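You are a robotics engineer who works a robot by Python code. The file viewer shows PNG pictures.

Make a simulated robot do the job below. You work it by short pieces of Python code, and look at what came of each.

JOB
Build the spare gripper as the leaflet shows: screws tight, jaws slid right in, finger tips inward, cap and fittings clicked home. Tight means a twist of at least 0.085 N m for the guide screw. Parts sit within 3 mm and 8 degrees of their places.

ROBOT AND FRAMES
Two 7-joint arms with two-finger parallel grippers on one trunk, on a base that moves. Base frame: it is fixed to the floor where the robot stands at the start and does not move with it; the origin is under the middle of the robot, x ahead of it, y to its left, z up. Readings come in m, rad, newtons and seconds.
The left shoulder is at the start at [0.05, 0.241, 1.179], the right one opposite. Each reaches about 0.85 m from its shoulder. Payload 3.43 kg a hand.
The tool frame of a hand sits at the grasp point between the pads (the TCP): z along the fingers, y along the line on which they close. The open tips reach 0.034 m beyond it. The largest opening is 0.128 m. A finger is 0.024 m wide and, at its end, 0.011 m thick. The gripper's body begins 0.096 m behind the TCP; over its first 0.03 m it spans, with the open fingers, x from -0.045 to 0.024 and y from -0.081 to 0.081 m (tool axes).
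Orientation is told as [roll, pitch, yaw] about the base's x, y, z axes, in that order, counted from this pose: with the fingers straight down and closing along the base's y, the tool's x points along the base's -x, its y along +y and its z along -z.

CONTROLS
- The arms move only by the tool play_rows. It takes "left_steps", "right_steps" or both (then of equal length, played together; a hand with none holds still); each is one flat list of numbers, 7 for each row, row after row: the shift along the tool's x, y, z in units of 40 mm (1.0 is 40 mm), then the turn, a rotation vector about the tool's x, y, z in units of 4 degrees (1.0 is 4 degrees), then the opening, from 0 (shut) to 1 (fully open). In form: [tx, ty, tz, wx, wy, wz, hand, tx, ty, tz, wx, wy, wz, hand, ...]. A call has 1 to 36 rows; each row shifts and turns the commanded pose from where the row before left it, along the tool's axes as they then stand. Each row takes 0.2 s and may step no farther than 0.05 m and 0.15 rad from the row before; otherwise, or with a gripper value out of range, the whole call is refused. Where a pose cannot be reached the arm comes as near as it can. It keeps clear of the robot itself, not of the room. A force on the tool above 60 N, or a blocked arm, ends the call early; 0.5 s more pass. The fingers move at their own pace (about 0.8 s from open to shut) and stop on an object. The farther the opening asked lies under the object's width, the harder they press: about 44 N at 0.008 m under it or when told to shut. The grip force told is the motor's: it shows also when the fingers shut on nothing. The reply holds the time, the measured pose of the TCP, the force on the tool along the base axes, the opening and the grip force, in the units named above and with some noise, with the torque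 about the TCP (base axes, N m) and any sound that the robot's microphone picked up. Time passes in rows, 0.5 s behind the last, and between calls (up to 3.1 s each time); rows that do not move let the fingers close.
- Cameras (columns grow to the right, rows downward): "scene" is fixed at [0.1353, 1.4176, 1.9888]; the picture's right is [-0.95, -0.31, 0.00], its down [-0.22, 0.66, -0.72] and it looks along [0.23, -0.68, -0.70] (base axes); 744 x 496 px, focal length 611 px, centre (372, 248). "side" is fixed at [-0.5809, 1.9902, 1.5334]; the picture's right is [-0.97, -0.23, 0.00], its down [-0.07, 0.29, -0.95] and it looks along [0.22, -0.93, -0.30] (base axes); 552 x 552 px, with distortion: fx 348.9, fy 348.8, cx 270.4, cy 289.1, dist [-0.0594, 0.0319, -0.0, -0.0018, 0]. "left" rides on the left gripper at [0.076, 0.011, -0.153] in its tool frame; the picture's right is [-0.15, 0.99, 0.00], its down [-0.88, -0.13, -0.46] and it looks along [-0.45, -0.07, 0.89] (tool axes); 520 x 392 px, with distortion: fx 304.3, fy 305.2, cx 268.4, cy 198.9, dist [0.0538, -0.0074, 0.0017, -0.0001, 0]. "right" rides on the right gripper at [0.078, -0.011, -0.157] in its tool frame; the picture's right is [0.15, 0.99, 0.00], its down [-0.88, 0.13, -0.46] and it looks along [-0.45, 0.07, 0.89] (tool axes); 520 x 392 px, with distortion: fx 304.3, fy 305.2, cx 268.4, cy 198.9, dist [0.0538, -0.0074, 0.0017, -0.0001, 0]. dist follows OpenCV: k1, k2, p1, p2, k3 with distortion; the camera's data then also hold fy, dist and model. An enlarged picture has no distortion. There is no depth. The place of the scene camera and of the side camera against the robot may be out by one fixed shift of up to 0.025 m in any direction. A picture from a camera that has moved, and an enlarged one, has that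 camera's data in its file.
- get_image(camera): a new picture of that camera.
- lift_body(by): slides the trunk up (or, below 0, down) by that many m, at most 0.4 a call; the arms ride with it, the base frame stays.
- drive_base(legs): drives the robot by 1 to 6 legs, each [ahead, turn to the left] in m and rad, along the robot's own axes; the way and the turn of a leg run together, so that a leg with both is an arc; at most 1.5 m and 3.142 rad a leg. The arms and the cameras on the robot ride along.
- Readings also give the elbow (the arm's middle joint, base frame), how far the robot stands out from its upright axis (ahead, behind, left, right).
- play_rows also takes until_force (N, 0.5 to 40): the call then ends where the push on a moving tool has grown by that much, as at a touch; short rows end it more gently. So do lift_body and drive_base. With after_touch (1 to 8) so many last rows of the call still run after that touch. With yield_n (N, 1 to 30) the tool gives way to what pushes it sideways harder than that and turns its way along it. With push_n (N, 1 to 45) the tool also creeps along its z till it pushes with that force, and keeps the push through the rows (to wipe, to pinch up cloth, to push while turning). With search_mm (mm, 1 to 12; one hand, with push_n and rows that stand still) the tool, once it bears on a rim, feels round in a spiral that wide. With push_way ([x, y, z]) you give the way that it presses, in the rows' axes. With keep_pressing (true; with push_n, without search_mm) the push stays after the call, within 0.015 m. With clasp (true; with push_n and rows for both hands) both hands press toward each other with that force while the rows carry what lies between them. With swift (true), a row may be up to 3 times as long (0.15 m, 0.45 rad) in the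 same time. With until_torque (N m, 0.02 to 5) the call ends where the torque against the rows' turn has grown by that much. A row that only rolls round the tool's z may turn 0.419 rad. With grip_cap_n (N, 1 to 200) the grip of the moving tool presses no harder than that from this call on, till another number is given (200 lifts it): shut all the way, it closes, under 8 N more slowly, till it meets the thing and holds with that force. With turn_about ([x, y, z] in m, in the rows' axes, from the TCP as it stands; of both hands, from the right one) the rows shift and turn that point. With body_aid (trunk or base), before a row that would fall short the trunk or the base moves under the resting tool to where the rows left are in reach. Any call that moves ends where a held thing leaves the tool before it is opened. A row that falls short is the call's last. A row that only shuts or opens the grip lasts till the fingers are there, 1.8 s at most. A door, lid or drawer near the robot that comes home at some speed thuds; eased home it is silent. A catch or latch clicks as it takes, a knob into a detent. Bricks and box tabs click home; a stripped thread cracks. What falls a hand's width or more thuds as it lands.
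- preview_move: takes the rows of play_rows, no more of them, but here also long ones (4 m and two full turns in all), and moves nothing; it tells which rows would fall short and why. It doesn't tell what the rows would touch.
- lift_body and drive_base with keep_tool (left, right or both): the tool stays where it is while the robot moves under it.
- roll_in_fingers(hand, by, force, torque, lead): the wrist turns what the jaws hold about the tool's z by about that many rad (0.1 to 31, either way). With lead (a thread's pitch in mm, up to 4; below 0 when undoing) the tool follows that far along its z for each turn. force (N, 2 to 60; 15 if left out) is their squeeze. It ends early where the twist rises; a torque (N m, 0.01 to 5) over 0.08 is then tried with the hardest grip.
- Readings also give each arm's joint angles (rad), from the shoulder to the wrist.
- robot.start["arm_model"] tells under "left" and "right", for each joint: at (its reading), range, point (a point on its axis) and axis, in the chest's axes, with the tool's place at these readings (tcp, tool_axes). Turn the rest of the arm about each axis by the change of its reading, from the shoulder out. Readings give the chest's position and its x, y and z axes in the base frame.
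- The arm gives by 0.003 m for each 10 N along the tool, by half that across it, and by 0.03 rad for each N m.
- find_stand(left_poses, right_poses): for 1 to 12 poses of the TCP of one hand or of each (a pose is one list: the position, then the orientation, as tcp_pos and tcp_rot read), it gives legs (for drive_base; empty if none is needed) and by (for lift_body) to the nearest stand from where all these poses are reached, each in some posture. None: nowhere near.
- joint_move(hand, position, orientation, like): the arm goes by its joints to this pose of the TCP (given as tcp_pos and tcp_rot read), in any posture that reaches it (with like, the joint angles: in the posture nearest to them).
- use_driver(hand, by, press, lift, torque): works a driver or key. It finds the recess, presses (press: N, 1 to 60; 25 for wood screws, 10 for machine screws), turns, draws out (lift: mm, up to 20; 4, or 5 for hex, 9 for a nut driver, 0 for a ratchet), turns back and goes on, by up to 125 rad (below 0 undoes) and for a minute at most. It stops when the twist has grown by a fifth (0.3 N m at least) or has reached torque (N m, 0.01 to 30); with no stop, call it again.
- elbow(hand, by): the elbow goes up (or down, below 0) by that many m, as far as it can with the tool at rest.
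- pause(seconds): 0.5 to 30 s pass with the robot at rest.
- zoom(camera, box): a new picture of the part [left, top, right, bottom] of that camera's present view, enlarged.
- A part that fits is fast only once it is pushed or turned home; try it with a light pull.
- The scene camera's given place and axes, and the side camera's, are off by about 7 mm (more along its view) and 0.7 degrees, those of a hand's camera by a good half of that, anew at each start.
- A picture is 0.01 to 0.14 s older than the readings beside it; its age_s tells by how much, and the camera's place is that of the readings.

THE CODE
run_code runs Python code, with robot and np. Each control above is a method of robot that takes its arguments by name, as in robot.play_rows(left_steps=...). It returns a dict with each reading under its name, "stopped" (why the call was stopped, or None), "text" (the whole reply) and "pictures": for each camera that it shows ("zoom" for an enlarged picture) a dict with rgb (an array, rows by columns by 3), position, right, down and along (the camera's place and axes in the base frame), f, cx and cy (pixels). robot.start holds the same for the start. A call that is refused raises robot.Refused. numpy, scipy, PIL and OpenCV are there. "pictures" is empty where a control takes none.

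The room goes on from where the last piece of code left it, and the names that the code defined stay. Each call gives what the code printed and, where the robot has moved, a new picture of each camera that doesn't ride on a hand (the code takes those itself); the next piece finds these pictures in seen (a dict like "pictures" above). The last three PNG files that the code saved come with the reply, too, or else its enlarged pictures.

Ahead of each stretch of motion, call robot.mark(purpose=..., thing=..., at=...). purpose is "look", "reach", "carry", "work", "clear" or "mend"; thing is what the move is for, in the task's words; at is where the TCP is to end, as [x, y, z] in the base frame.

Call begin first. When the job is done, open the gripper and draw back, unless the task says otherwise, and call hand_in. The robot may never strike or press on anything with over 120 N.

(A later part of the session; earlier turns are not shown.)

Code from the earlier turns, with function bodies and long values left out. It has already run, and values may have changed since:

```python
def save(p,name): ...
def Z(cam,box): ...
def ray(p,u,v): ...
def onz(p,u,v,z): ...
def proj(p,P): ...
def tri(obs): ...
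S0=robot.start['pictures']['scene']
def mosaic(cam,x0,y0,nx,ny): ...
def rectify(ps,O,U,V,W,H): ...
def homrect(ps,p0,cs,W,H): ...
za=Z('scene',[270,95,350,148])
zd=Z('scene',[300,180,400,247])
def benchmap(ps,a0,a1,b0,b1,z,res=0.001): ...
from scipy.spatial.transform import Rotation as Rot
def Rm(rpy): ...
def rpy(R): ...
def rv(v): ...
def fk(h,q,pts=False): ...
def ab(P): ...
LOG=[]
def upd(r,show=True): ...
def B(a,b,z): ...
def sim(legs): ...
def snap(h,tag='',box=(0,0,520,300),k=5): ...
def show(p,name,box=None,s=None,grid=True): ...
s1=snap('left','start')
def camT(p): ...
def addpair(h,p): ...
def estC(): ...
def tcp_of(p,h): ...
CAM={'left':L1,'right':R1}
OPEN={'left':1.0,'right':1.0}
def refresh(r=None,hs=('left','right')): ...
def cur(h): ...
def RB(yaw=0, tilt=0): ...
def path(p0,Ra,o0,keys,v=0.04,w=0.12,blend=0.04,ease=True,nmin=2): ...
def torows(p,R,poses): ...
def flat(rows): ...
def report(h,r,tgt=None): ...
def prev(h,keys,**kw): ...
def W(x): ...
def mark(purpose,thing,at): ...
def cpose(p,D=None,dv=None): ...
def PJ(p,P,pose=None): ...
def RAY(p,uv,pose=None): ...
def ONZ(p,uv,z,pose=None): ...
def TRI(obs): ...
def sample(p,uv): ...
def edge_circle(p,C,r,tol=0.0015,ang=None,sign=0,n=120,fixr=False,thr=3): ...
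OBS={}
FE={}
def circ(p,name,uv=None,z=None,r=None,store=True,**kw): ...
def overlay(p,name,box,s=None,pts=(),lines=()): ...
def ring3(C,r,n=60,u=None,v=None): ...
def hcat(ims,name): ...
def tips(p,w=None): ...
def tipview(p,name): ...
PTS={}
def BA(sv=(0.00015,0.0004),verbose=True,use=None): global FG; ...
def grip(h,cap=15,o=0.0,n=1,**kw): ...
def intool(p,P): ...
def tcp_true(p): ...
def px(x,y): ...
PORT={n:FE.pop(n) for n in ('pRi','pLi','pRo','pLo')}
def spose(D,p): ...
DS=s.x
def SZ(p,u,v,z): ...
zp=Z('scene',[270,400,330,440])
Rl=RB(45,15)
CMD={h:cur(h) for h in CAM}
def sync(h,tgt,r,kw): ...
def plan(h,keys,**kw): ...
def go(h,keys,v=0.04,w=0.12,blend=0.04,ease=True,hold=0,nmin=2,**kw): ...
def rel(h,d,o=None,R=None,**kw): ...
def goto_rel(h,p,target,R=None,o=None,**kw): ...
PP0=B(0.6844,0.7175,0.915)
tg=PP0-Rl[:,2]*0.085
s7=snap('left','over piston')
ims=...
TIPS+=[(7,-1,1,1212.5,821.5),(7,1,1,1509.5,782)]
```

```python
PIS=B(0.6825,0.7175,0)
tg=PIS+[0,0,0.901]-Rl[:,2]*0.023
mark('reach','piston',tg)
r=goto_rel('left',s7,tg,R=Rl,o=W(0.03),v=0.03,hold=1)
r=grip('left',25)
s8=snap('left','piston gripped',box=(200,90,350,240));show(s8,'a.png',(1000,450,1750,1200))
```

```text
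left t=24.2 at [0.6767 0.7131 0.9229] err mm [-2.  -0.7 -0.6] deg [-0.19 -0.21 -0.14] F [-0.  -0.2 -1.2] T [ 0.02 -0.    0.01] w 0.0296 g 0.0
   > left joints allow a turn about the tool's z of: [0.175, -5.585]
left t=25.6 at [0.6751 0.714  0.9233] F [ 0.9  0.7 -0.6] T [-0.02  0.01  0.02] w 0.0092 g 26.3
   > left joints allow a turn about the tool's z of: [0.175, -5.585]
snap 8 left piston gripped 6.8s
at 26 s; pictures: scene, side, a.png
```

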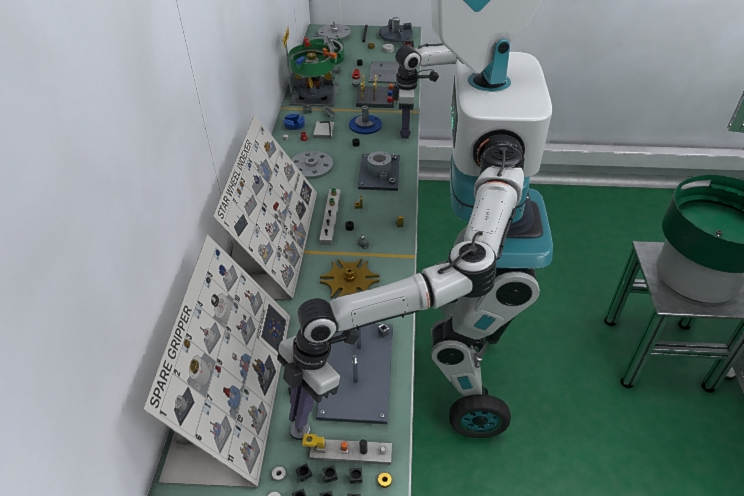

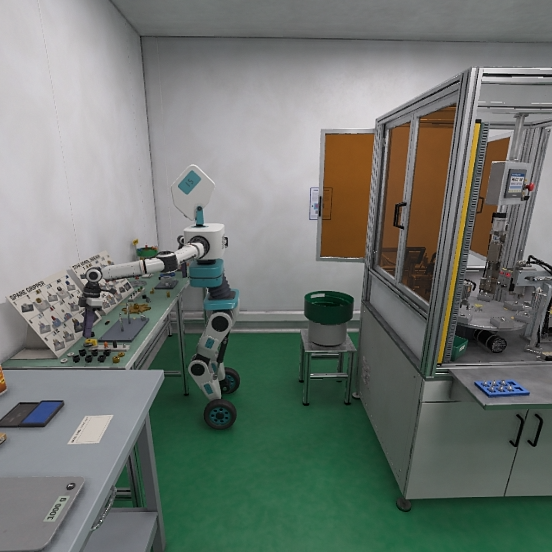

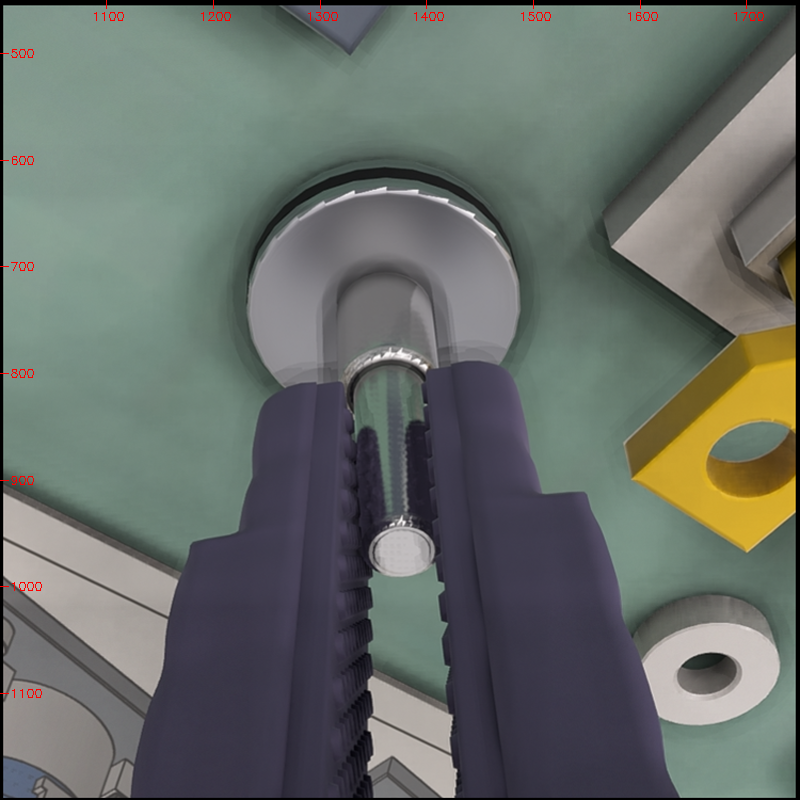

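```python
e1=edge_circle(s8,ONZ(s8,(1360,738),0.857),0.0199,tol=0.001,ang=[(100,340)]);print(ab(e1['C']),e1['r'],e1['rms'],e1['n'])
e2=edge_circle(s8,ONZ(s8,(1376.5,968),0.912),0.0039,tol=0.0006);print(ab(e2['C']),e2['r'],e2['rms'],e2['n'])
od=intool(s8,e1['C']);ot=intool(s8,e2['C']);print(od,ot)
t8,R8=tcp_true(s8);up_t=R8.T@np.array([0,0,1.]);print(up_t)
Rn=rv([0,0,np.radians(-85)])@R8
H=FE['hout'][:3].copy()
tg=H+[0,0,0.009+0.006]-Rn@od
p,R=CMD['left']
keys=[(p+B(-0.006,-0.006,0.06),),(B(0.64,0.42,1.02),rv([0,0,np.radians(-30)])@R8),(tg+B(0,0.02,0.035),Rn),(tg,)]
prev('left',keys,blend=0.05)
mark('carry','piston',tg-[0,0,0.03])
r=go('left',keys,blend=0.05,hold=2)
s9=snap('left','piston over bore',box=(130,20,420,260));show(s9,'a.png',(650,100,2100,1300))
```

```text
[0.6803 0.7183 0.857 ] 0.019984521979641262 0.09331957247629258 60
[0.6795 0.7181 0.912 ] 0.004020310996117714 0.0328601691282335 109
[ 0.01062 -0.00004  0.06579] [-0.00284 -0.00005  0.01246]
[-0.25826 -0.00844 -0.96604]
29 rows: every row is in reach
left t=32.7 at [ 0.5706 -0.1634  0.9856] err mm [ 1.9  0.4 -0.5] deg [-0.07  0.25 -0.08] F [ 0.1 -0.1 -1.4] T [ 0.02 -0.   -0.02] w 0.0091 g 26.1
   > left joints allow a turn about the tool's z of: [0.873, -5.061]
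snap 9 left piston over bore 14.8s
at 33 s; pictures: scene, side, a.png
```

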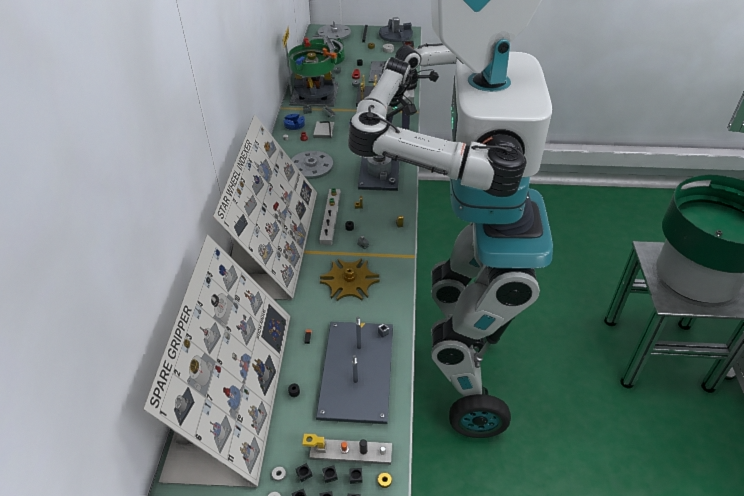

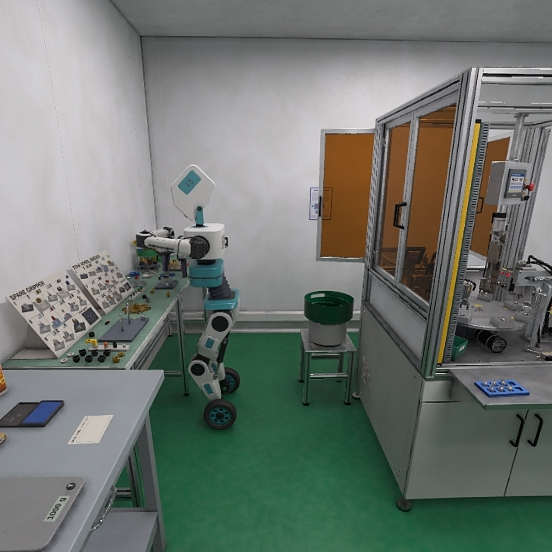

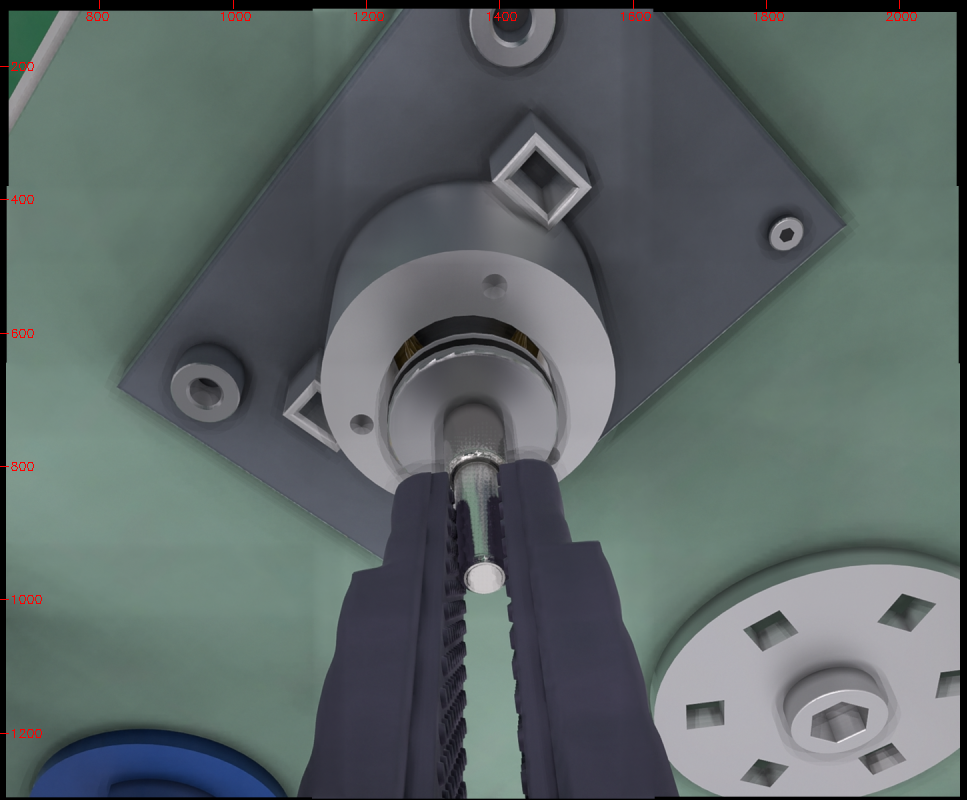

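```python
circ(s9,'hout',tol=0.002,ang=[(30,255)]);circ(s9,'hbore',tol=0.002,ang=[(105,175)]);circ(s9,'hR',tol=0.0015);circ(s9,'hL',tol=0.0015)
PTS['boltL'].append((9,1829,452.5))
BA(sv=(0.0003,0.0006))
t,Rt=tcp_true(s9)
e1=edge_circle(s9,t+Rt@od,0.01998,tol=0.0008,ang=[(20,260)]);print(ab(t+Rt@od),ab(e1['C']),e1['r'],e1['rms'],e1['n'])
e2=edge_circle(s9,t+Rt@ot,0.004,tol=0.0006);print(ab(t+Rt@ot),ab(e2['C']),e2['r'],e2['rms'],e2['n'])
print('offset',ab(e1['C']-FE['hout'][:3]),'up',ab(Rt@up_t))
overlay(s9,'a.png',(1100,420,1650,1020),lines=[ring3(e1['C'],e1['r']),ring3(e2['C'],e2['r'])]);
print([ (l['time_s'],l['chest position']) for l in LOG[-8:]])
```

```text
hout      s9 [ 0.5738 -0.168   0.9048] r 35.97 rms 0.02 n 75
hbore     s9 [ 0.5736 -0.1679  0.9048] r 20.12 rms 0.04 n 24
hR        s9 [ 0.5598 -0.1923  0.9048] r 2.96 rms 0.01 n 120
hL        s9 [ 0.5599 -0.1438  0.9048] r 2.98 rms 0.02 n 99
cost 35.9 FG [ 0.6  11.72 33.96] tips rms 0.62
left [ -3.67  -1.26 -12.9    5.17  -0.78  -7.22] sd [0.33 0.54 0.58 2.3  1.4  0.91]
right [-3.67 -1.    2.5  -1.85 -1.34 -0.42] sd [0.23 0.33 0.57 1.19 1.01 0.78]
hout     [ 0.5738 -0.1686  0.9045] r 36.00 sd [0.24 0.19 0.59] {2: 0.04, 0: 0.04, 3: 0.03, 4: 0.04, 5: 0.02, 1: 0.03, 9: 0.04}
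hbore    [ 0.5738 -0.1686  0.9045] r 20.39 sd [0.24 0.2  0.59] {2: 0.04, 0: 0.04, 3: 0.04, 5: 0.04, 1: 0.04, 9: 0.04}
hR       [ 0.5598 -0.1929  0.9045] r 2.97 sd [0.23 0.18 0.59] {2: 0.01, 0: 0.02, 3: 0.02, 4: 0.03, 5: 0.02, 9: 0.02}
hL       [ 0.5599 -0.1443  0.9045] r 2.98 sd [0.24 0.21 0.59] {2: 0.02, 0: 0.04, 4: 0.02, 5: 0.02, 9: 0.03}
hB       [ 0.6018 -0.1686  0.9045] r 2.97 sd [0.25 0.21 0.59] {2: 0.03, 3: 0.02, 5: 0.02}
spr      [ 0.5652 -0.3083  0.8676] r 19.39 sd [0.29 0.23 0.83] {2: 0.05, 0: 0.05}
ring     [ 0.5006 -0.3898  0.8548] r 16.96 sd [0.28 0.2  0.79] {2: 0.03, 0: 0.04, 3: 0.03, 6: 0.08}
boltL    [ 0.6219 -0.0956  0.8637] {1: 0.07, 2: 0.07, 0: 0.04, 9: 0.08}
{0: [0.11, 0.25, 0.17, -0.42, 0.18, -0.28], 1: [-0.06, 0.1, 0.01, -0.16, -0.09, -0.11], 2: [0.16, -0.5, 0.08, 0.42, 0.04, 0.58], 3: [-0.28, 0.02, -0.33, 0.06, -0.14, -0.53], 4: [-0.05, 0.61, 0.23, -0.37, -0.02, -0.15], 5: [0.7, 0.37, 0.11, -0.24, 0.38, 0.01], 6: [-0.22, -0.54, -0.19, 0.39, -0.16, -0.01], 9: [-0.38, -0.07, -0.01, 0.13, -0.3, 0.07]}
[ 0.5747 -0.1685  0.9192] [ 0.575  -0.1686  0.9192] 0.019900865698316214 0.12573005570134818 58
[ 0.5747 -0.1676  0.9742] [ 0.5749 -0.1679  0.9742] 0.004003239918418572 0.023513632201537488 118
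offset [0.0012 0.     0.0148] up [0.0046 0.0012 1.    ]
[(12.6, [0.2213, 0.0654, 1.1787]), (15.0, [0.2203, 0.0667, 1.1786]), (16.1, [0.2202, 0.0668, 1.1786]), (18.3, [0.2203, 0.0667, 1.1785]), (22.6, [0.2203, 0.0674, 1.1785]), (24.2, [0.2203, 0.0673, 1.1785]), (25.6, [0.2203, 0.0673, 1.1785]), (32.7, [0.2203, 0.0673, 1.1786])]
at 33 s; pictures: a.png
```

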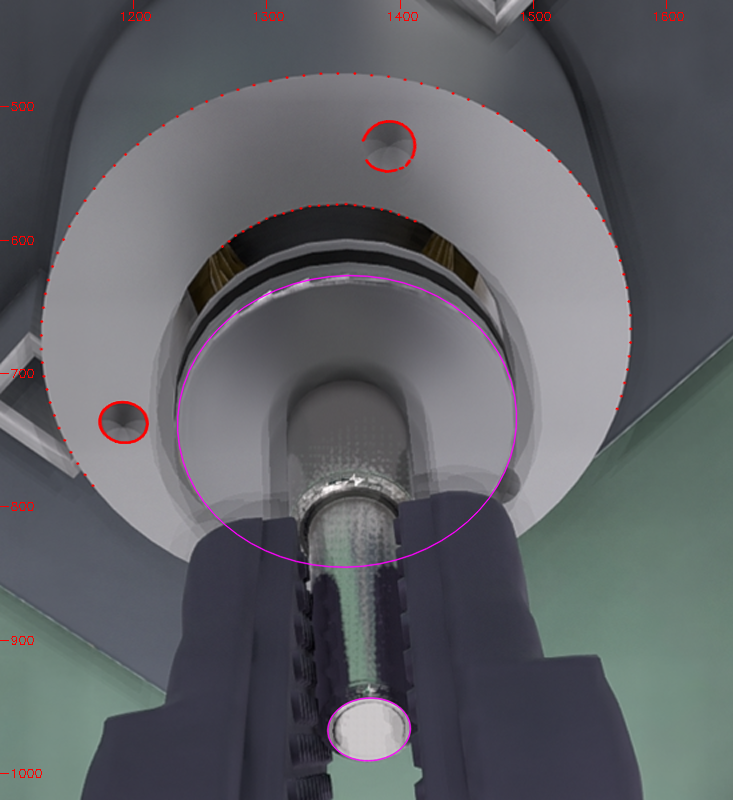

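```python
p,R=CMD['left']
mark('carry','piston',p+[0,0,-0.03])
r=go('left',[(p+B(-0.0011,0,-0.001),),(p+B(-0.0011,0,-0.034),)],v=0.004,blend=0.0005,until_force=4)
s10=snap('left','piston in',box=(200,90,350,240));show(s10,'a.png',(1000,450,1750,1200))
```

```text
left t=35.5 at [ 0.5681 -0.1638  0.9544] err mm [ 0.2 -0.1  2.4] deg [-0.04 -0.13  0.05] F [ 2.4  1.  -2.7] T [ 0.02 -0.19  0.04] w 0.0091 g 26.1
   > left joints allow a turn about the tool's z of: [1.047, -5.061]
   > stopped in row 11 (left hand): the force on the tool changed by as much as was asked; the commanded pose now lies on the row's line, as far along as the tool got
   STOPPED stopped in row 11 (left hand): the force on the tool changed by as much as was asked; the commanded pose now lies on the row's line, as far along as the tool got
snap 10 left piston in 5.7s
at 35 s; pictures: scene, side, a.png
```

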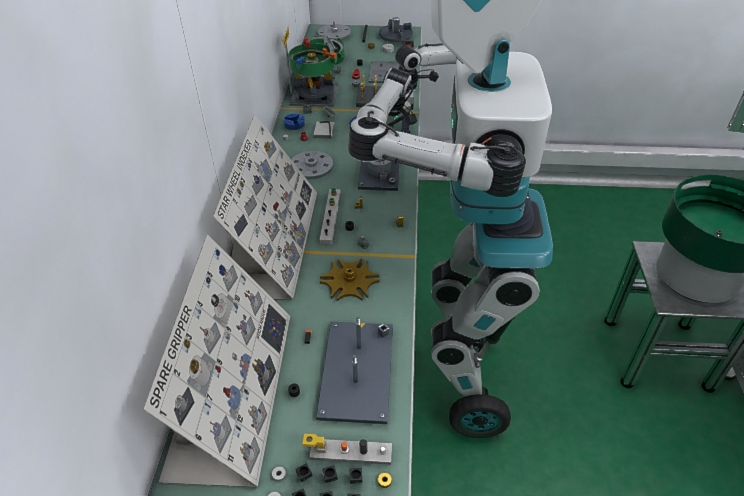

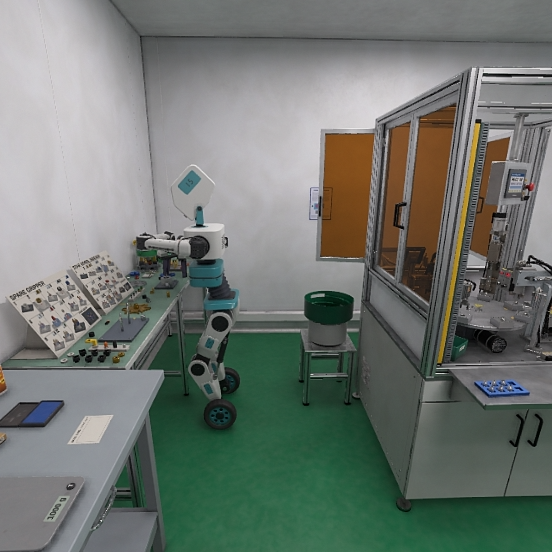

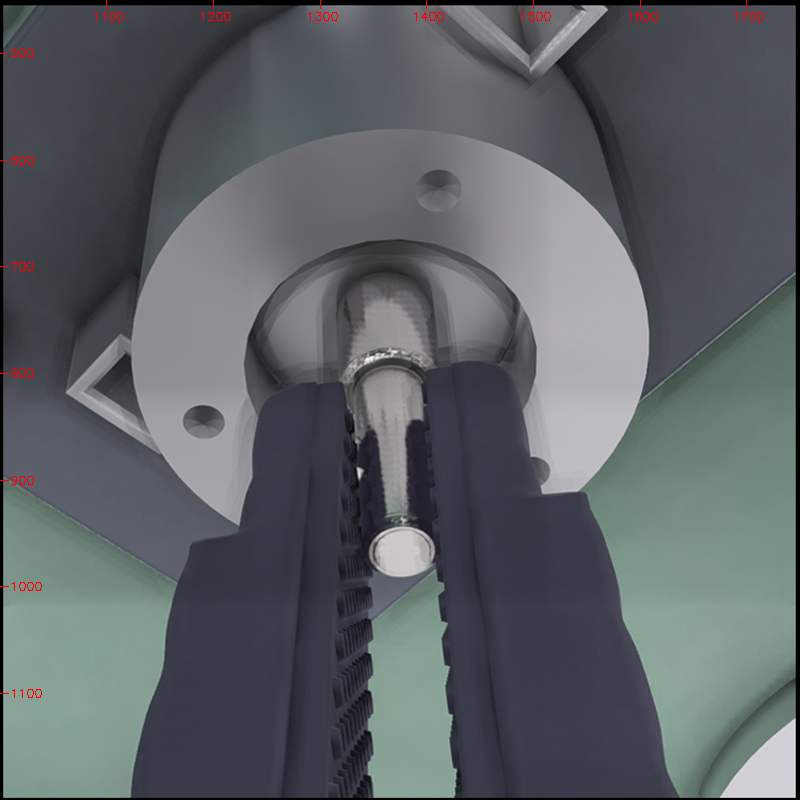

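```python
circ(s10,'hout',tol=0.002,ang=[(30,255)]);circ(s10,'hbore',tol=0.002,ang=[(70,215)]);circ(s10,'hR',tol=0.0015);circ(s10,'hL',tol=0.0015)
BA(sv=(0.0003,0.0006),verbose=False)
t,Rt=tcp_true(s10);print('rod top',ab(t+Rt@ot),'disc top',ab(t+Rt@od))
show(s1,'a.png',(850,950,1450,1200))
def TRIS(obs):
    A=np.zeros((3,3));b=np.zeros(3);rs=[]
    for p,u,v in obs:
        o,d=RAY(p,(u,v),None if 'h' in p else spose(DS,p));M=np.eye(3)-np.outer(d,d);A+=M;b+=M@o;rs.append((o,d))
    X=np.linalg.solve(A,b)
    return X,np.round([np.linalg.norm(np.cross(X-o,d))*1000 for o,d in rs],2)
for a_,b_ in (((1034,1131),(222,229)),((1171,1115),(209,298)),((1312,1099),(196,370))):
    X,e=TRIS([(s1,*a_),(zd,*b_)]);print(ab(X),e)
```

```text
hout      s10 [ 0.5726 -0.1677  0.9045] r 35.78 rms 0.02 n 70
hbore     s10 [ 0.5726 -0.1677  0.9045] r 20.23 rms 0.04 n 49
hR        s10 [ 0.5587 -0.1918  0.9045] r 2.95 rms 0.01 n 120
hL        s10 [ 0.5587 -0.1436  0.9045] r 2.97 rms 0.02 n 106
cost 42.2 FG [ 0.57 11.71 34.11] tips rms 0.67
left [ -3.67  -1.1  -12.75   5.81  -0.65  -6.93] sd [0.3  0.51 0.57 2.15 1.29 0.89]
right [-3.71 -1.12  2.82 -1.9  -1.33 -0.83] sd [0.22 0.33 0.57 1.17 1.   0.76]
rod top [ 0.5731 -0.1681  0.9438] disc top [ 0.5734 -0.169   0.8888]
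[0.6981 0.0626 0.8858] [0.5 0.5]
[0.6981 0.1021 0.8859] [0.59 0.59]
[0.698  0.1422 0.8865] [0.58 0.58]
at 35 s; pictures: a.png
```

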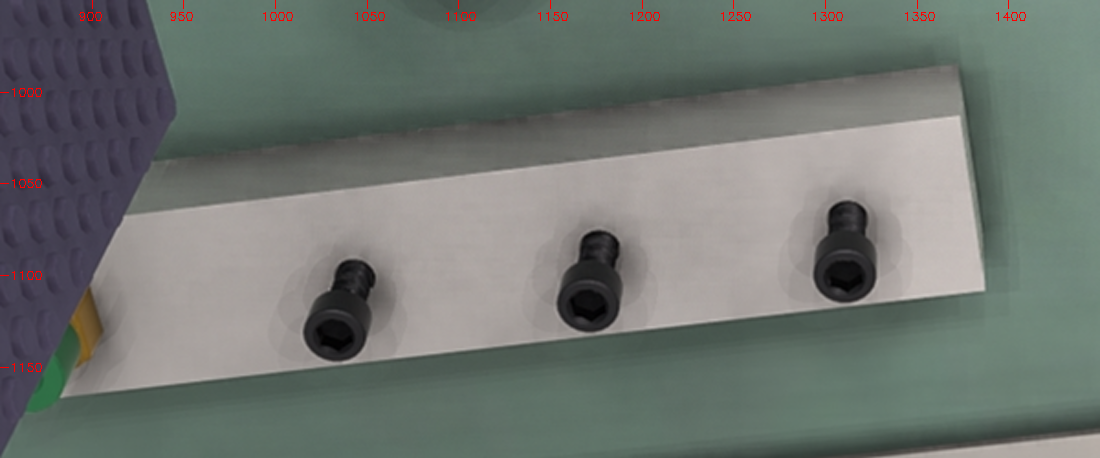

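```python
p,R=CMD['left']
mark('clear','piston',p+[0,0,0.04])
r=grip('left',25,o=W(0.024))
SC=[B(0.6981,0.0626,0.886),B(0.6981,0.1021,0.886),B(0.698,0.1422,0.886)]
tg=SC[0]+[0,0,0.034+0.03]
keys=[(p+[0,0,0.05],),(tg+B(-0.02,-0.04,0.06),RB(-4,2)),(tg,RB(0,0))]
prev('left',keys,blend=0.04)
mark('reach','screw',SC[0]+[0,0,0.028])
r=go('left',keys,blend=0.04,hold=1)
s11=snap('left','over screw',box=(60,20,420,260));show(s11,'a.png',(300,100,2100,1300))
```

```text
left t=36.9 at [ 0.5679 -0.1638  0.9545] F [ 0.2 -0.   0. ] T [-0.01  0.05  0.01] w 0.0242 g 0.0
   > left joints allow a turn about the tool's z of: [0.873, -5.061]
13 rows: every row is in reach
left t=40.0 at [0.6968 0.0614 0.9526] err mm [-1.3 -1.2  2.6] deg [-0.13  0.16  0.13] F [-0.6 -0.   0.7] T [ 0.05 -0.   -0.01] w 0.0242 g 0.1
   > left joints allow a turn about the tool's z of: [1.047, -4.887]
snap 11 left over screw 11.7s
at 40 s; pictures: scene, side, a.png
```

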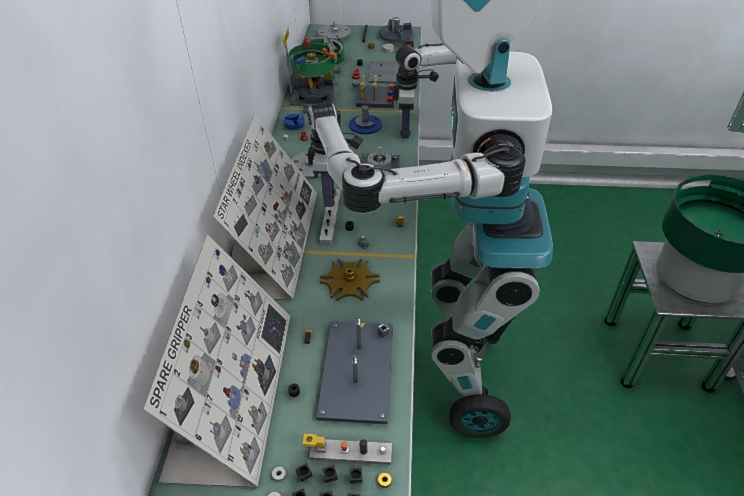

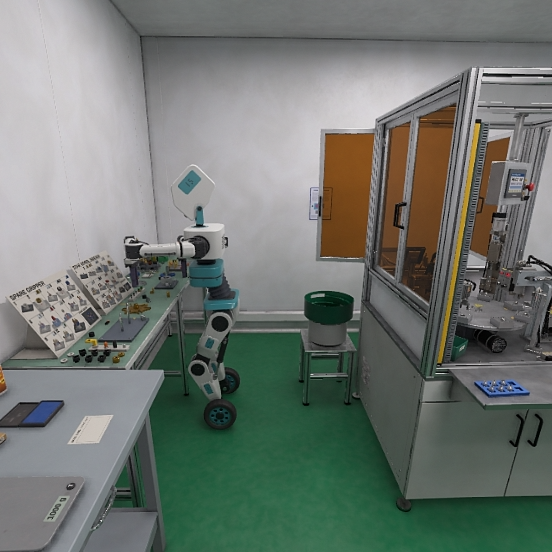

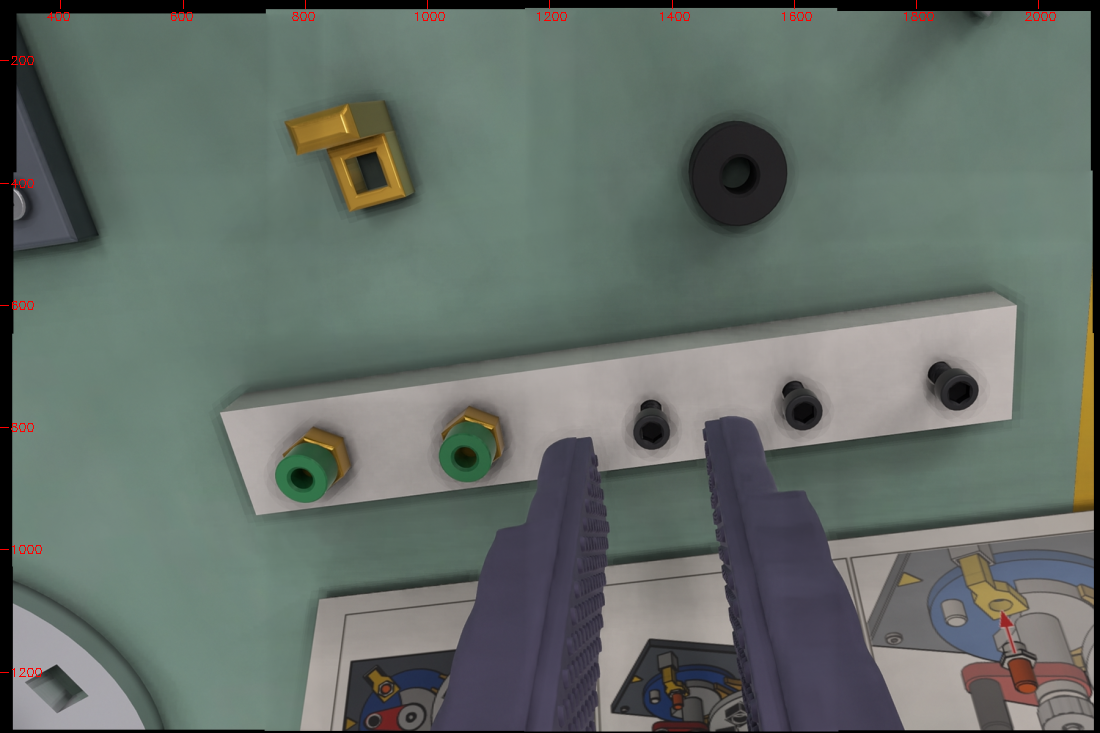

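```python
s12=snap('right','ring gripped',box=(230,130,320,205))
e=circ(s12,'ring',tol=0.0012,ang=[(-60,60)],store=False,fixr=True)
eh=edge_circle(s12,e['C'],0.0082,tol=0.0006);print(ab(eh['C']),eh['r'],eh['rms'])
oring=intool(s12,eh['C']);print(oring)
ROD=np.r_[FE['hout'][:2],0.9438]
tg=ROD+[0,0,0.005+0.007]-RB()@oring
p,R=CMD['right']
mark('carry','black ring',tg-[0,0,0.042])
r=go('right',[(p+[0,0,0.09],),(tg+B(-0.005,-0.015,0.022),RB()),(tg,)],blend=0.05,hold=2)
s13=snap('right','ring over rod',box=(190,60,360,240));show(s13,'a.png',(950,300,1800,1200))
```

```text
snap 12 right ring gripped 1.3s
ring      s12 [ 0.5011 -0.3907  0.8545] r 16.96 rms 0.05 n 30
[ 0.5013 -0.3905  0.8545] 0.008259185429109478 0.021323174359615393
[-0.00127  0.00026  0.02956]
right t=42.5 at [ 0.5717 -0.1698  0.9841] err mm [-0.8 -1.  -1.2] deg [-0.04 -0.03 -0.03] F [ 1.   0.  -0.5] T [ 0.03 -0.01  0.  ] w 0.0333 g 12.7
   > right joints allow a turn about the tool's z of: [1.745, -4.189]
snap 13 right ring over rod 5.8s
at 43 s; pictures: scene, side, a.png
```

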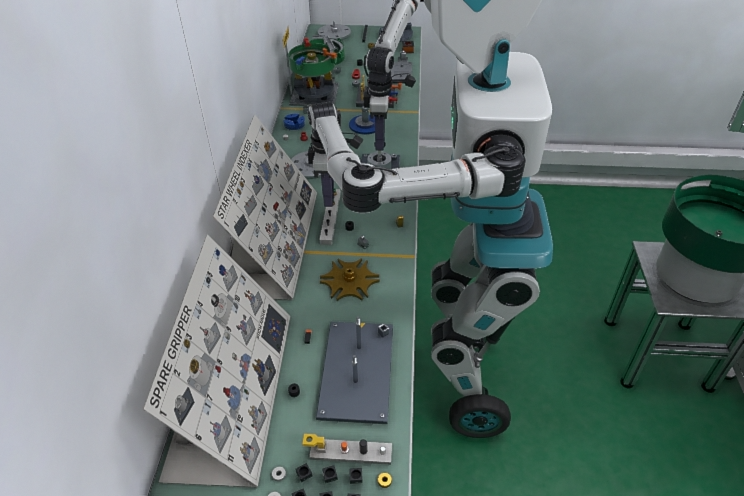

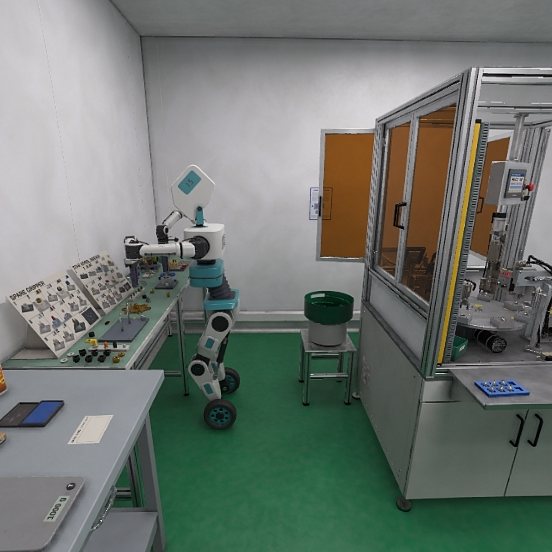

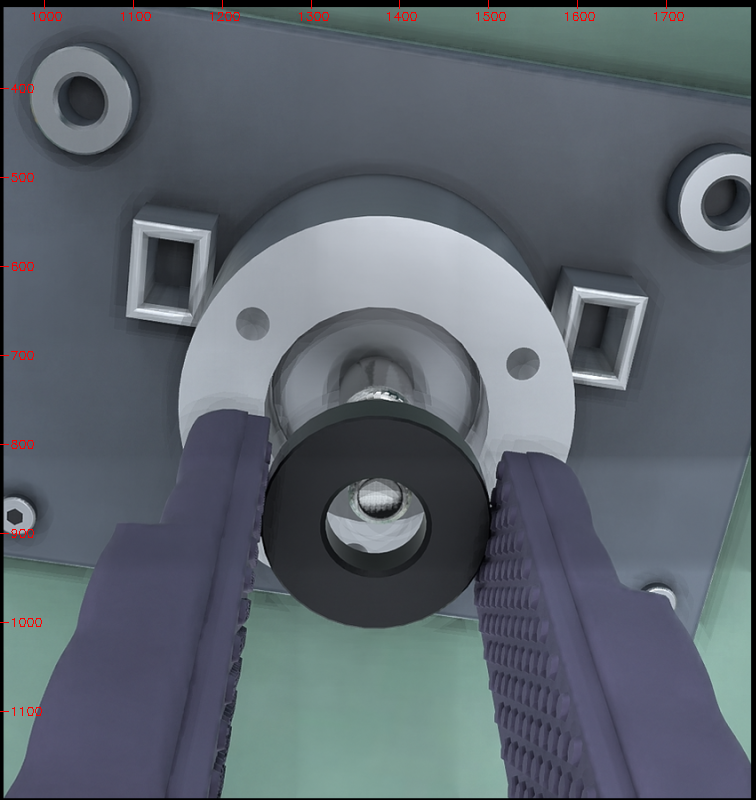

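```python
def reghousing(p,angs=[(95,265)],holes=('hR','hL'),bore=None):
    circ(p,'hout',tol=0.002,ang=angs)
    if bore: circ(p,'hbore',tol=0.002,ang=bore)
    for n in holes: circ(p,n,tol=0.0015)
    BA(sv=(0.0003,0.0006),verbose=False);print('H',ab(FE['hout'][:3]))
reghousing(s13,bore=[(130,230)])
t,Rt=tcp_true(s13)
eh=edge_circle(s13,t+Rt@oring,0.00825,tol=0.0005);print('ring',ab(t+Rt@oring),ab(eh['C']),eh['r'],eh['rms'])
er=edge_circle(s13,np.r_[FE['hout'][:2],0.9438],0.0039,tol=0.0008);print('rod',ab(er['C']),er['r'],er['rms'])
overlay(s13,'a.png',(1230,680,1530,1020),lines=[ring3(eh['C'],eh['r']),ring3(er['C'],er['r'])]);
print('ring-H',ab(eh['C']-FE['hout'][:3]))
```

```text
hout      s13 [ 0.5734 -0.1688  0.904 ] r 35.88 rms 0.02 n 57
hbore     s13 [ 0.5733 -0.1688  0.904 ] r 20.27 rms 0.04 n 34
hR        s13 [ 0.5594 -0.193   0.904 ] r 2.97 rms 0.01 n 120
hL        s13 [ 0.5594 -0.1446  0.904 ] r 2.97 rms 0.02 n 120
cost 46.1 FG [ 0.56 11.71 34.06] tips rms 0.69
left [ -3.4   -0.82 -12.66   6.51  -0.91  -7.06] sd [0.3  0.51 0.56 2.15 1.28 0.89]
right [-3.61 -1.03  2.8  -1.8  -1.71 -0.78] sd [0.22 0.32 0.57 1.16 0.99 0.75]
H [ 0.5739 -0.1686  0.904 ]
ring [ 0.5732 -0.1694  0.955 ] [ 0.5733 -0.1695  0.955 ] 0.008259897437571245 0.019664199660384598
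rod [ 0.5732 -0.1687  0.9438] 0.0034026051324263966 0.05192973333877593
ring-H [-0.0006 -0.0009  0.0511]
at 43 s; pictures: a.png
```

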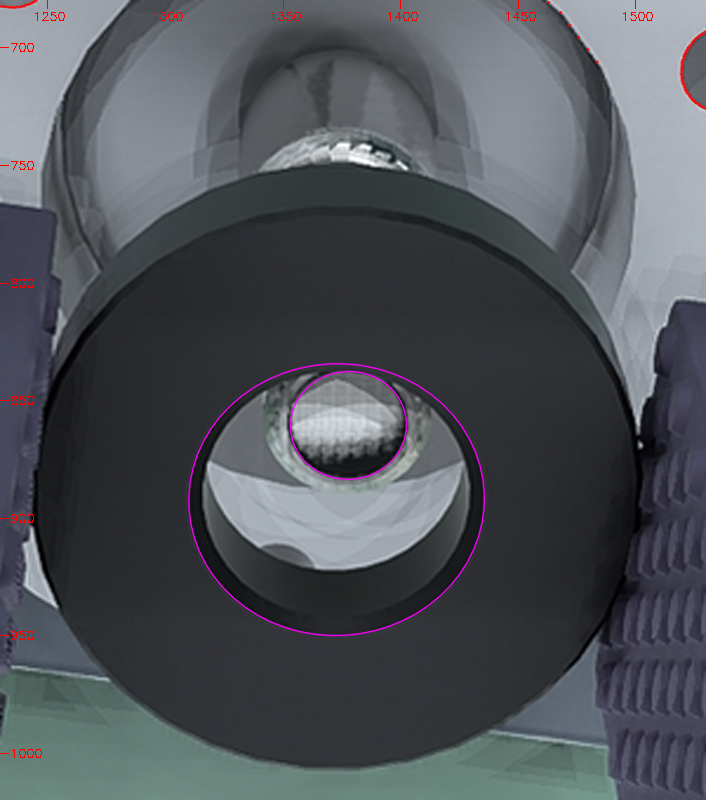

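```python
p,R=CMD['right']
mark('carry','black ring',p+[0,0,-0.045])
r=go('right',[(p+B(0.0004,0.00085,-0.003),),(p+B(0.0004,0.00085,-0.045),)],v=0.006,blend=0.001,until_force=4)
```

```text
right t=45.0 at [ 0.5738 -0.1692  0.9395] err mm [ 1.  -1.  -0.6] deg [-0.08  0.03  0.06] F [-0.2 -0.7 -0.2] T [0.01 0.03 0.01] w 0.0333 g 13.4
   > right joints allow a turn about the tool's z of: [1.745, -4.363]
at 45 s; pictures: scene, side
```

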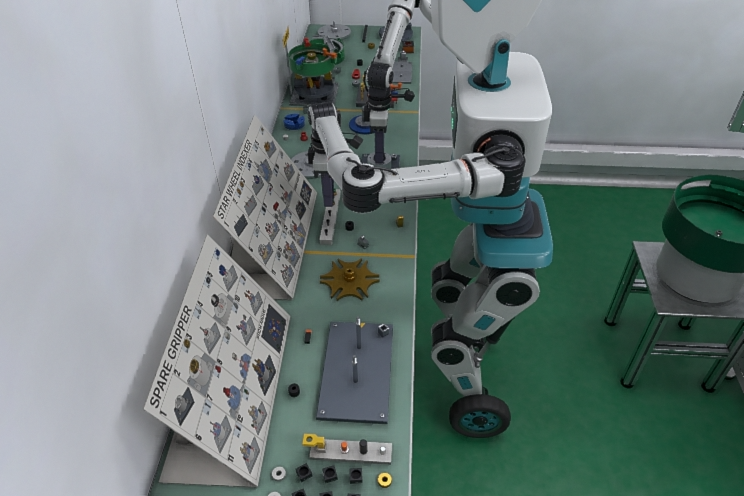

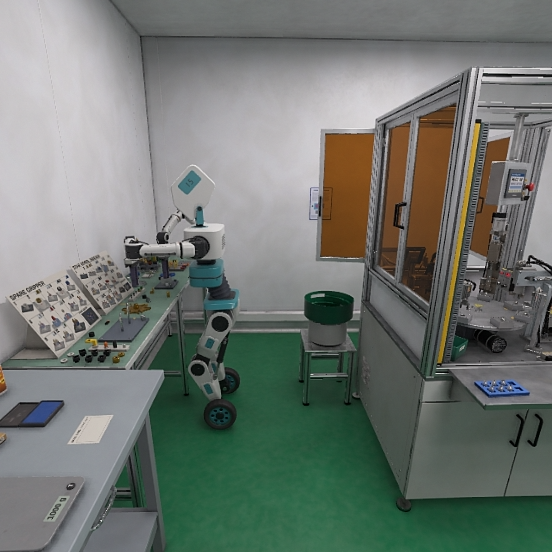

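```python
p,R=CMD['right']
mark('clear','black ring',p+[0,0,0.06])
r=grip('right',15,o=W(0.046))
s14=snap('right','ring released',box=(200,100,350,240));show(s14,'a.png',(1000,500,1750,1200))
zq=Z('scene',[270,15,360,135]);save(zq,'b.png')
zr=Z('side',[120,232,190,295]);save(zr,'c.png')
```

```text
right t=45.7 at [ 0.5737 -0.1691  0.9396] F [-0.3  0.5  0.6] T [-0.02  0.01 -0.02] w 0.0461 g 0.0
   > right joints allow a turn about the tool's z of: [1.745, -4.363]
snap 14 right ring released 4.8s
at 46 s; pictures: scene, side, a.png, b.png, c.png
```

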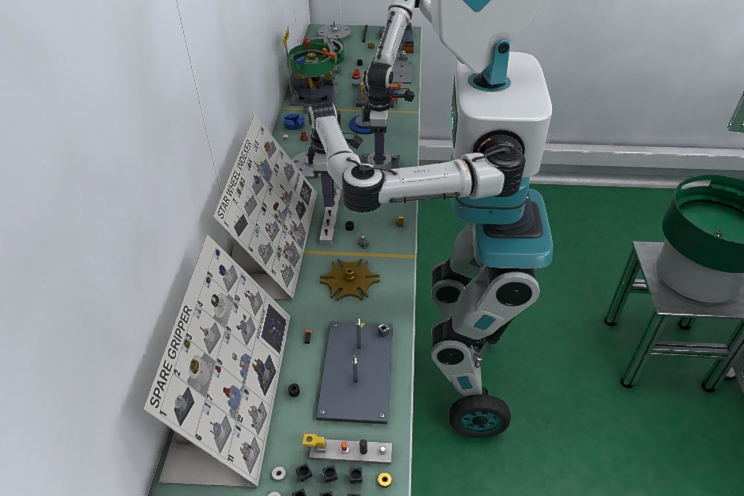

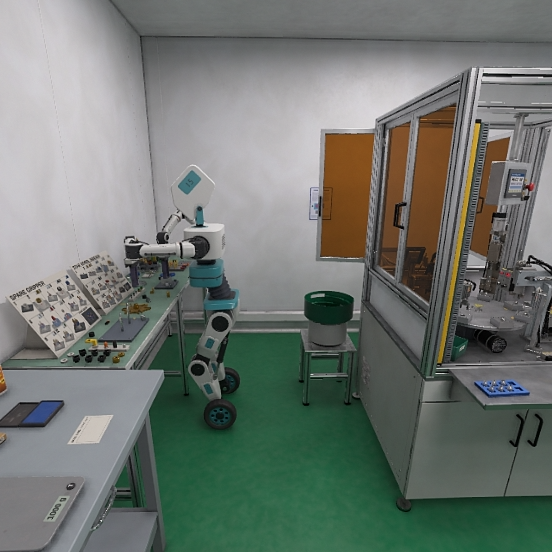

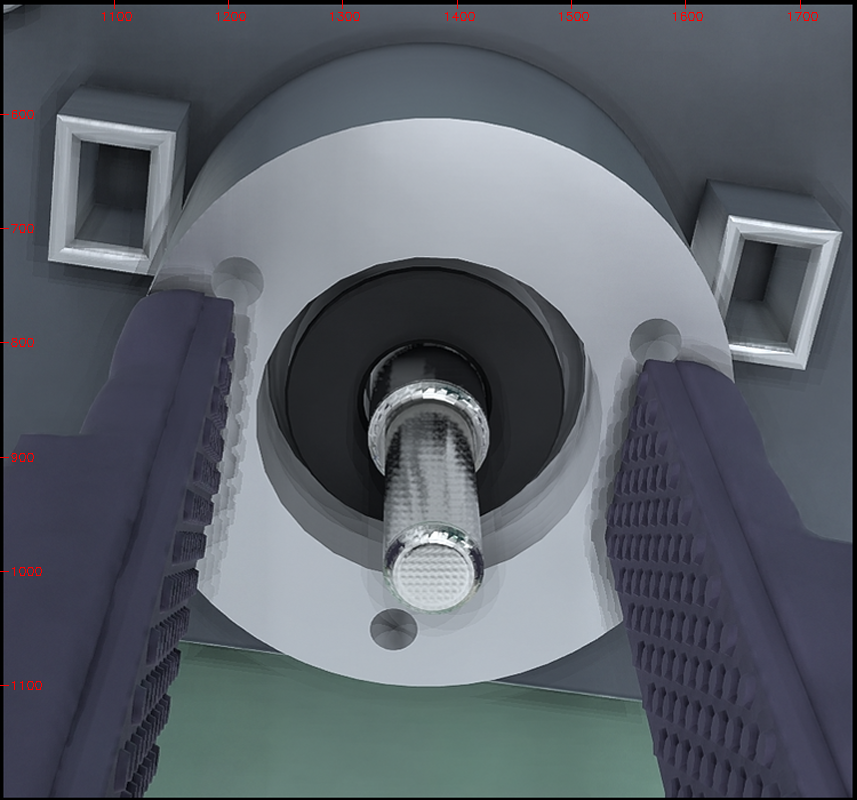

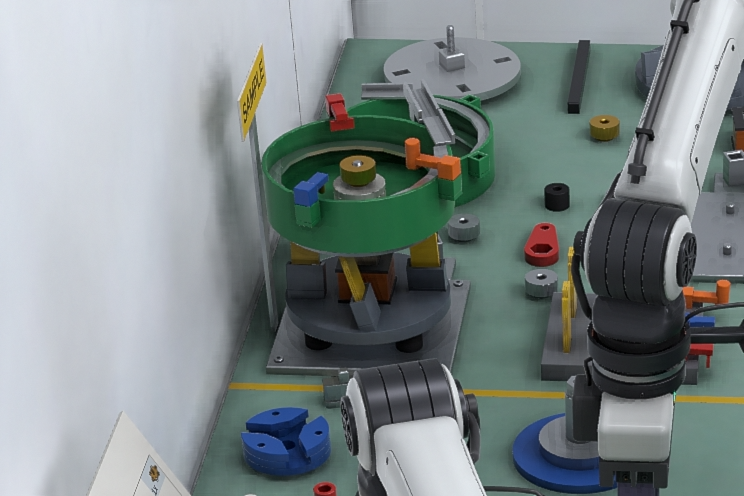

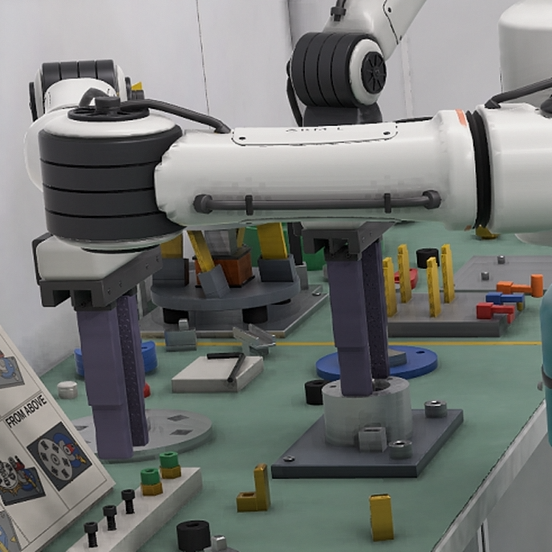

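```python
reghousing(s14,angs=[(110,250),(-50,50)],holes=('hB',),bore=[(30,330)])
for z in (0.942,0.944,0.946):
    er=edge_circle(s14,ONZ(s14,(1379,1003),z),0.0039,tol=0.0006);print('rod',ab(er['C']),er['r'],er['rms'])
print('plate',SZ(zq,267,371,0.853),SZ(zq,469,281,0.853),SZ(zq,452,372,0.853))
for z in (0.98,1.0,1.02): print(z,'nut',SZ(zq,358,163,z),'rimL',SZ(zq,262,163,z),'rimR',SZ(zq,454,163,z),'rim near',SZ(zq,358,203,z),'blue',SZ(zq,305,190,z+0.015))
print('pole foot',SZ(zq,272,330,0.848))
for z in (1.05,1.1,1.15): print(z,SZ(zq,238,97,z),SZ(zq,263,45,z))
for z in (0.868,0.872):
    hs=[SZ(za,202,188,z),SZ(za,299,231,z),SZ(za,170,259,z)];c=np.mean(hs,0);print(c,[(round(np.degrees(np.arctan2(h[1]-c[1],h[0]-c[0])),1),round(np.hypot(*(h-c)[:2]),4)) for h in hs])
print('leaflet corners',SZ(S0,317,191,0.85),[SZ(S0,255,115,z) for z in (1.08,1.1,1.12)])
```

```text
hout      s14 [ 0.5744 -0.1688  0.904 ] r 35.91 rms 0.02 n 76
hbore     s14 [ 0.5744 -0.1688  0.904 ] r 20.35 rms 0.04 n 91
hB        s14 [ 0.6024 -0.1688  0.904 ] r 2.97 rms 0.01 n 120
cost 50.1 FG [ 0.56 11.71 34.04] tips rms 0.69
left [ -3.19  -0.79 -12.59   6.43  -1.19  -7.19] sd [0.3  0.51 0.55 2.15 1.27 0.9 ]
right [-3.43 -0.99  2.64 -1.88 -2.24 -0.65] sd [0.22 0.32 0.56 1.12 0.98 0.74]
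H [ 0.574  -0.1685  0.904 ]
rod [ 0.5742 -0.1686  0.942 ] 0.004054020710593584 0.03079389623730067
rod [ 0.5731 -0.1688  0.944 ] 0.004001399730689936 0.028889201093897678
rod [ 0.5721 -0.169   0.946 ] 0.003948251594923487 0.032687716904799796
plate [ 0.9158 -0.5433  0.853 ] [ 0.759  -0.7058  0.853 ] [ 0.7567 -0.55    0.853 ]
0.98 nut [ 0.8454 -0.674   0.98  ] rimL [ 0.928 -0.67   0.98 ] rimR [ 0.7628 -0.6781  0.98  ] rim near [ 0.8353 -0.6026  0.98  ] blue [ 0.8775 -0.5941  0.995 ]
1.0 nut [ 0.8382 -0.6342  1.    ] rimL [ 0.9192 -0.6302  1.    ] rimR [ 0.7573 -0.6381  1.    ] rim near [ 0.8283 -0.5642  1.    ] blue [ 0.8695 -0.5553  1.015 ]
1.02 nut [ 0.831  -0.5943  1.02  ] rimL [ 0.9104 -0.5904  1.02  ] rimR [ 0.7517 -0.5982  1.02  ] rim near [ 0.8214 -0.5258  1.02  ] blue [ 0.8616 -0.5164  1.035 ]
pole foot [ 0.9247 -0.62    0.848 ]
1.05 [ 0.937  -0.6468  1.05  ] [ 0.9327 -0.7471  1.05  ]
1.1 [ 0.9128 -0.5412  1.1   ] [ 0.9088 -0.6362  1.1   ]
1.15 [ 0.8887 -0.4356  1.15  ] [ 0.8849 -0.5252  1.15  ]
[ 0.87963 -0.4274   0.868  ] [(np.float64(-64.2), np.float64(0.0278)), (np.float64(175.9), np.float64(0.0281)), (np.float64(55.2), np.float64(0.028))]
[ 0.87823 -0.4211   0.872  ] [(np.float64(-64.1), np.float64(0.0277)), (np.float64(175.9), np.float64(0.028)), (np.float64(55.3), np.float64(0.0279))]
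leaflet corners [ 0.7543 -0.0679  0.85  ] [array([ 0.9168, -0.1085,  1.08  ]), array([ 0.9072, -0.0767,  1.1   ]), array([ 0.8977, -0.0449,  1.12  ])]
at 46 s; pictures: none, as the robot has not moved
```

```python
ROD[2]=0.943
p,R=CMD['right']
Rg=RB(-4.3,12)
tg=B(0.815,-0.392,1.0)
keys=[(p+[0,0,0.07],None,W(0.06)),(tg+B(-0.1,0.08,0.03),RB(-3,8),W(0.092)),(tg,Rg,W(0.092))]
prev('right',keys+[(B(0.878,-0.42,0.858)-Rg[:,2]*0.07,),(B(0.878,-0.42,0.858)-Rg[:,2]*0.028,)],blend=0.04)
mark('reach','blue guide',B(0.878,-0.42,0.858)-Rg[:,2]*0.028)
r=go('right',keys,blend=0.04,hold=1)
s15=snap('right','toward guide');show(s15,'a.png')
```

```text
16 rows: right hand would fall short: row 14, 15, 16 (row 14: joint 1, 2 at its end (1 is at the shoulder); short by 0.009 m and 0.0 rad; another posture of the arm reaches the last pose; with body_aid the robot looks for a place from which the rows are in reach)
right t=48.6 at [ 0.8155 -0.3923  0.999 ] err mm [ 0.5 -0.3 -1. ] deg [-0.18  0.22  0.23] F [-0.9 -0.3 -0.6] T [0.02 0.01 0.  ] w 0.0909 g 0.0
   > right joints allow a turn about the tool's z of: [2.793, -3.316]
snap 15 right toward guide 30.1s
at 49 s; pictures: scene, side, a.png
```

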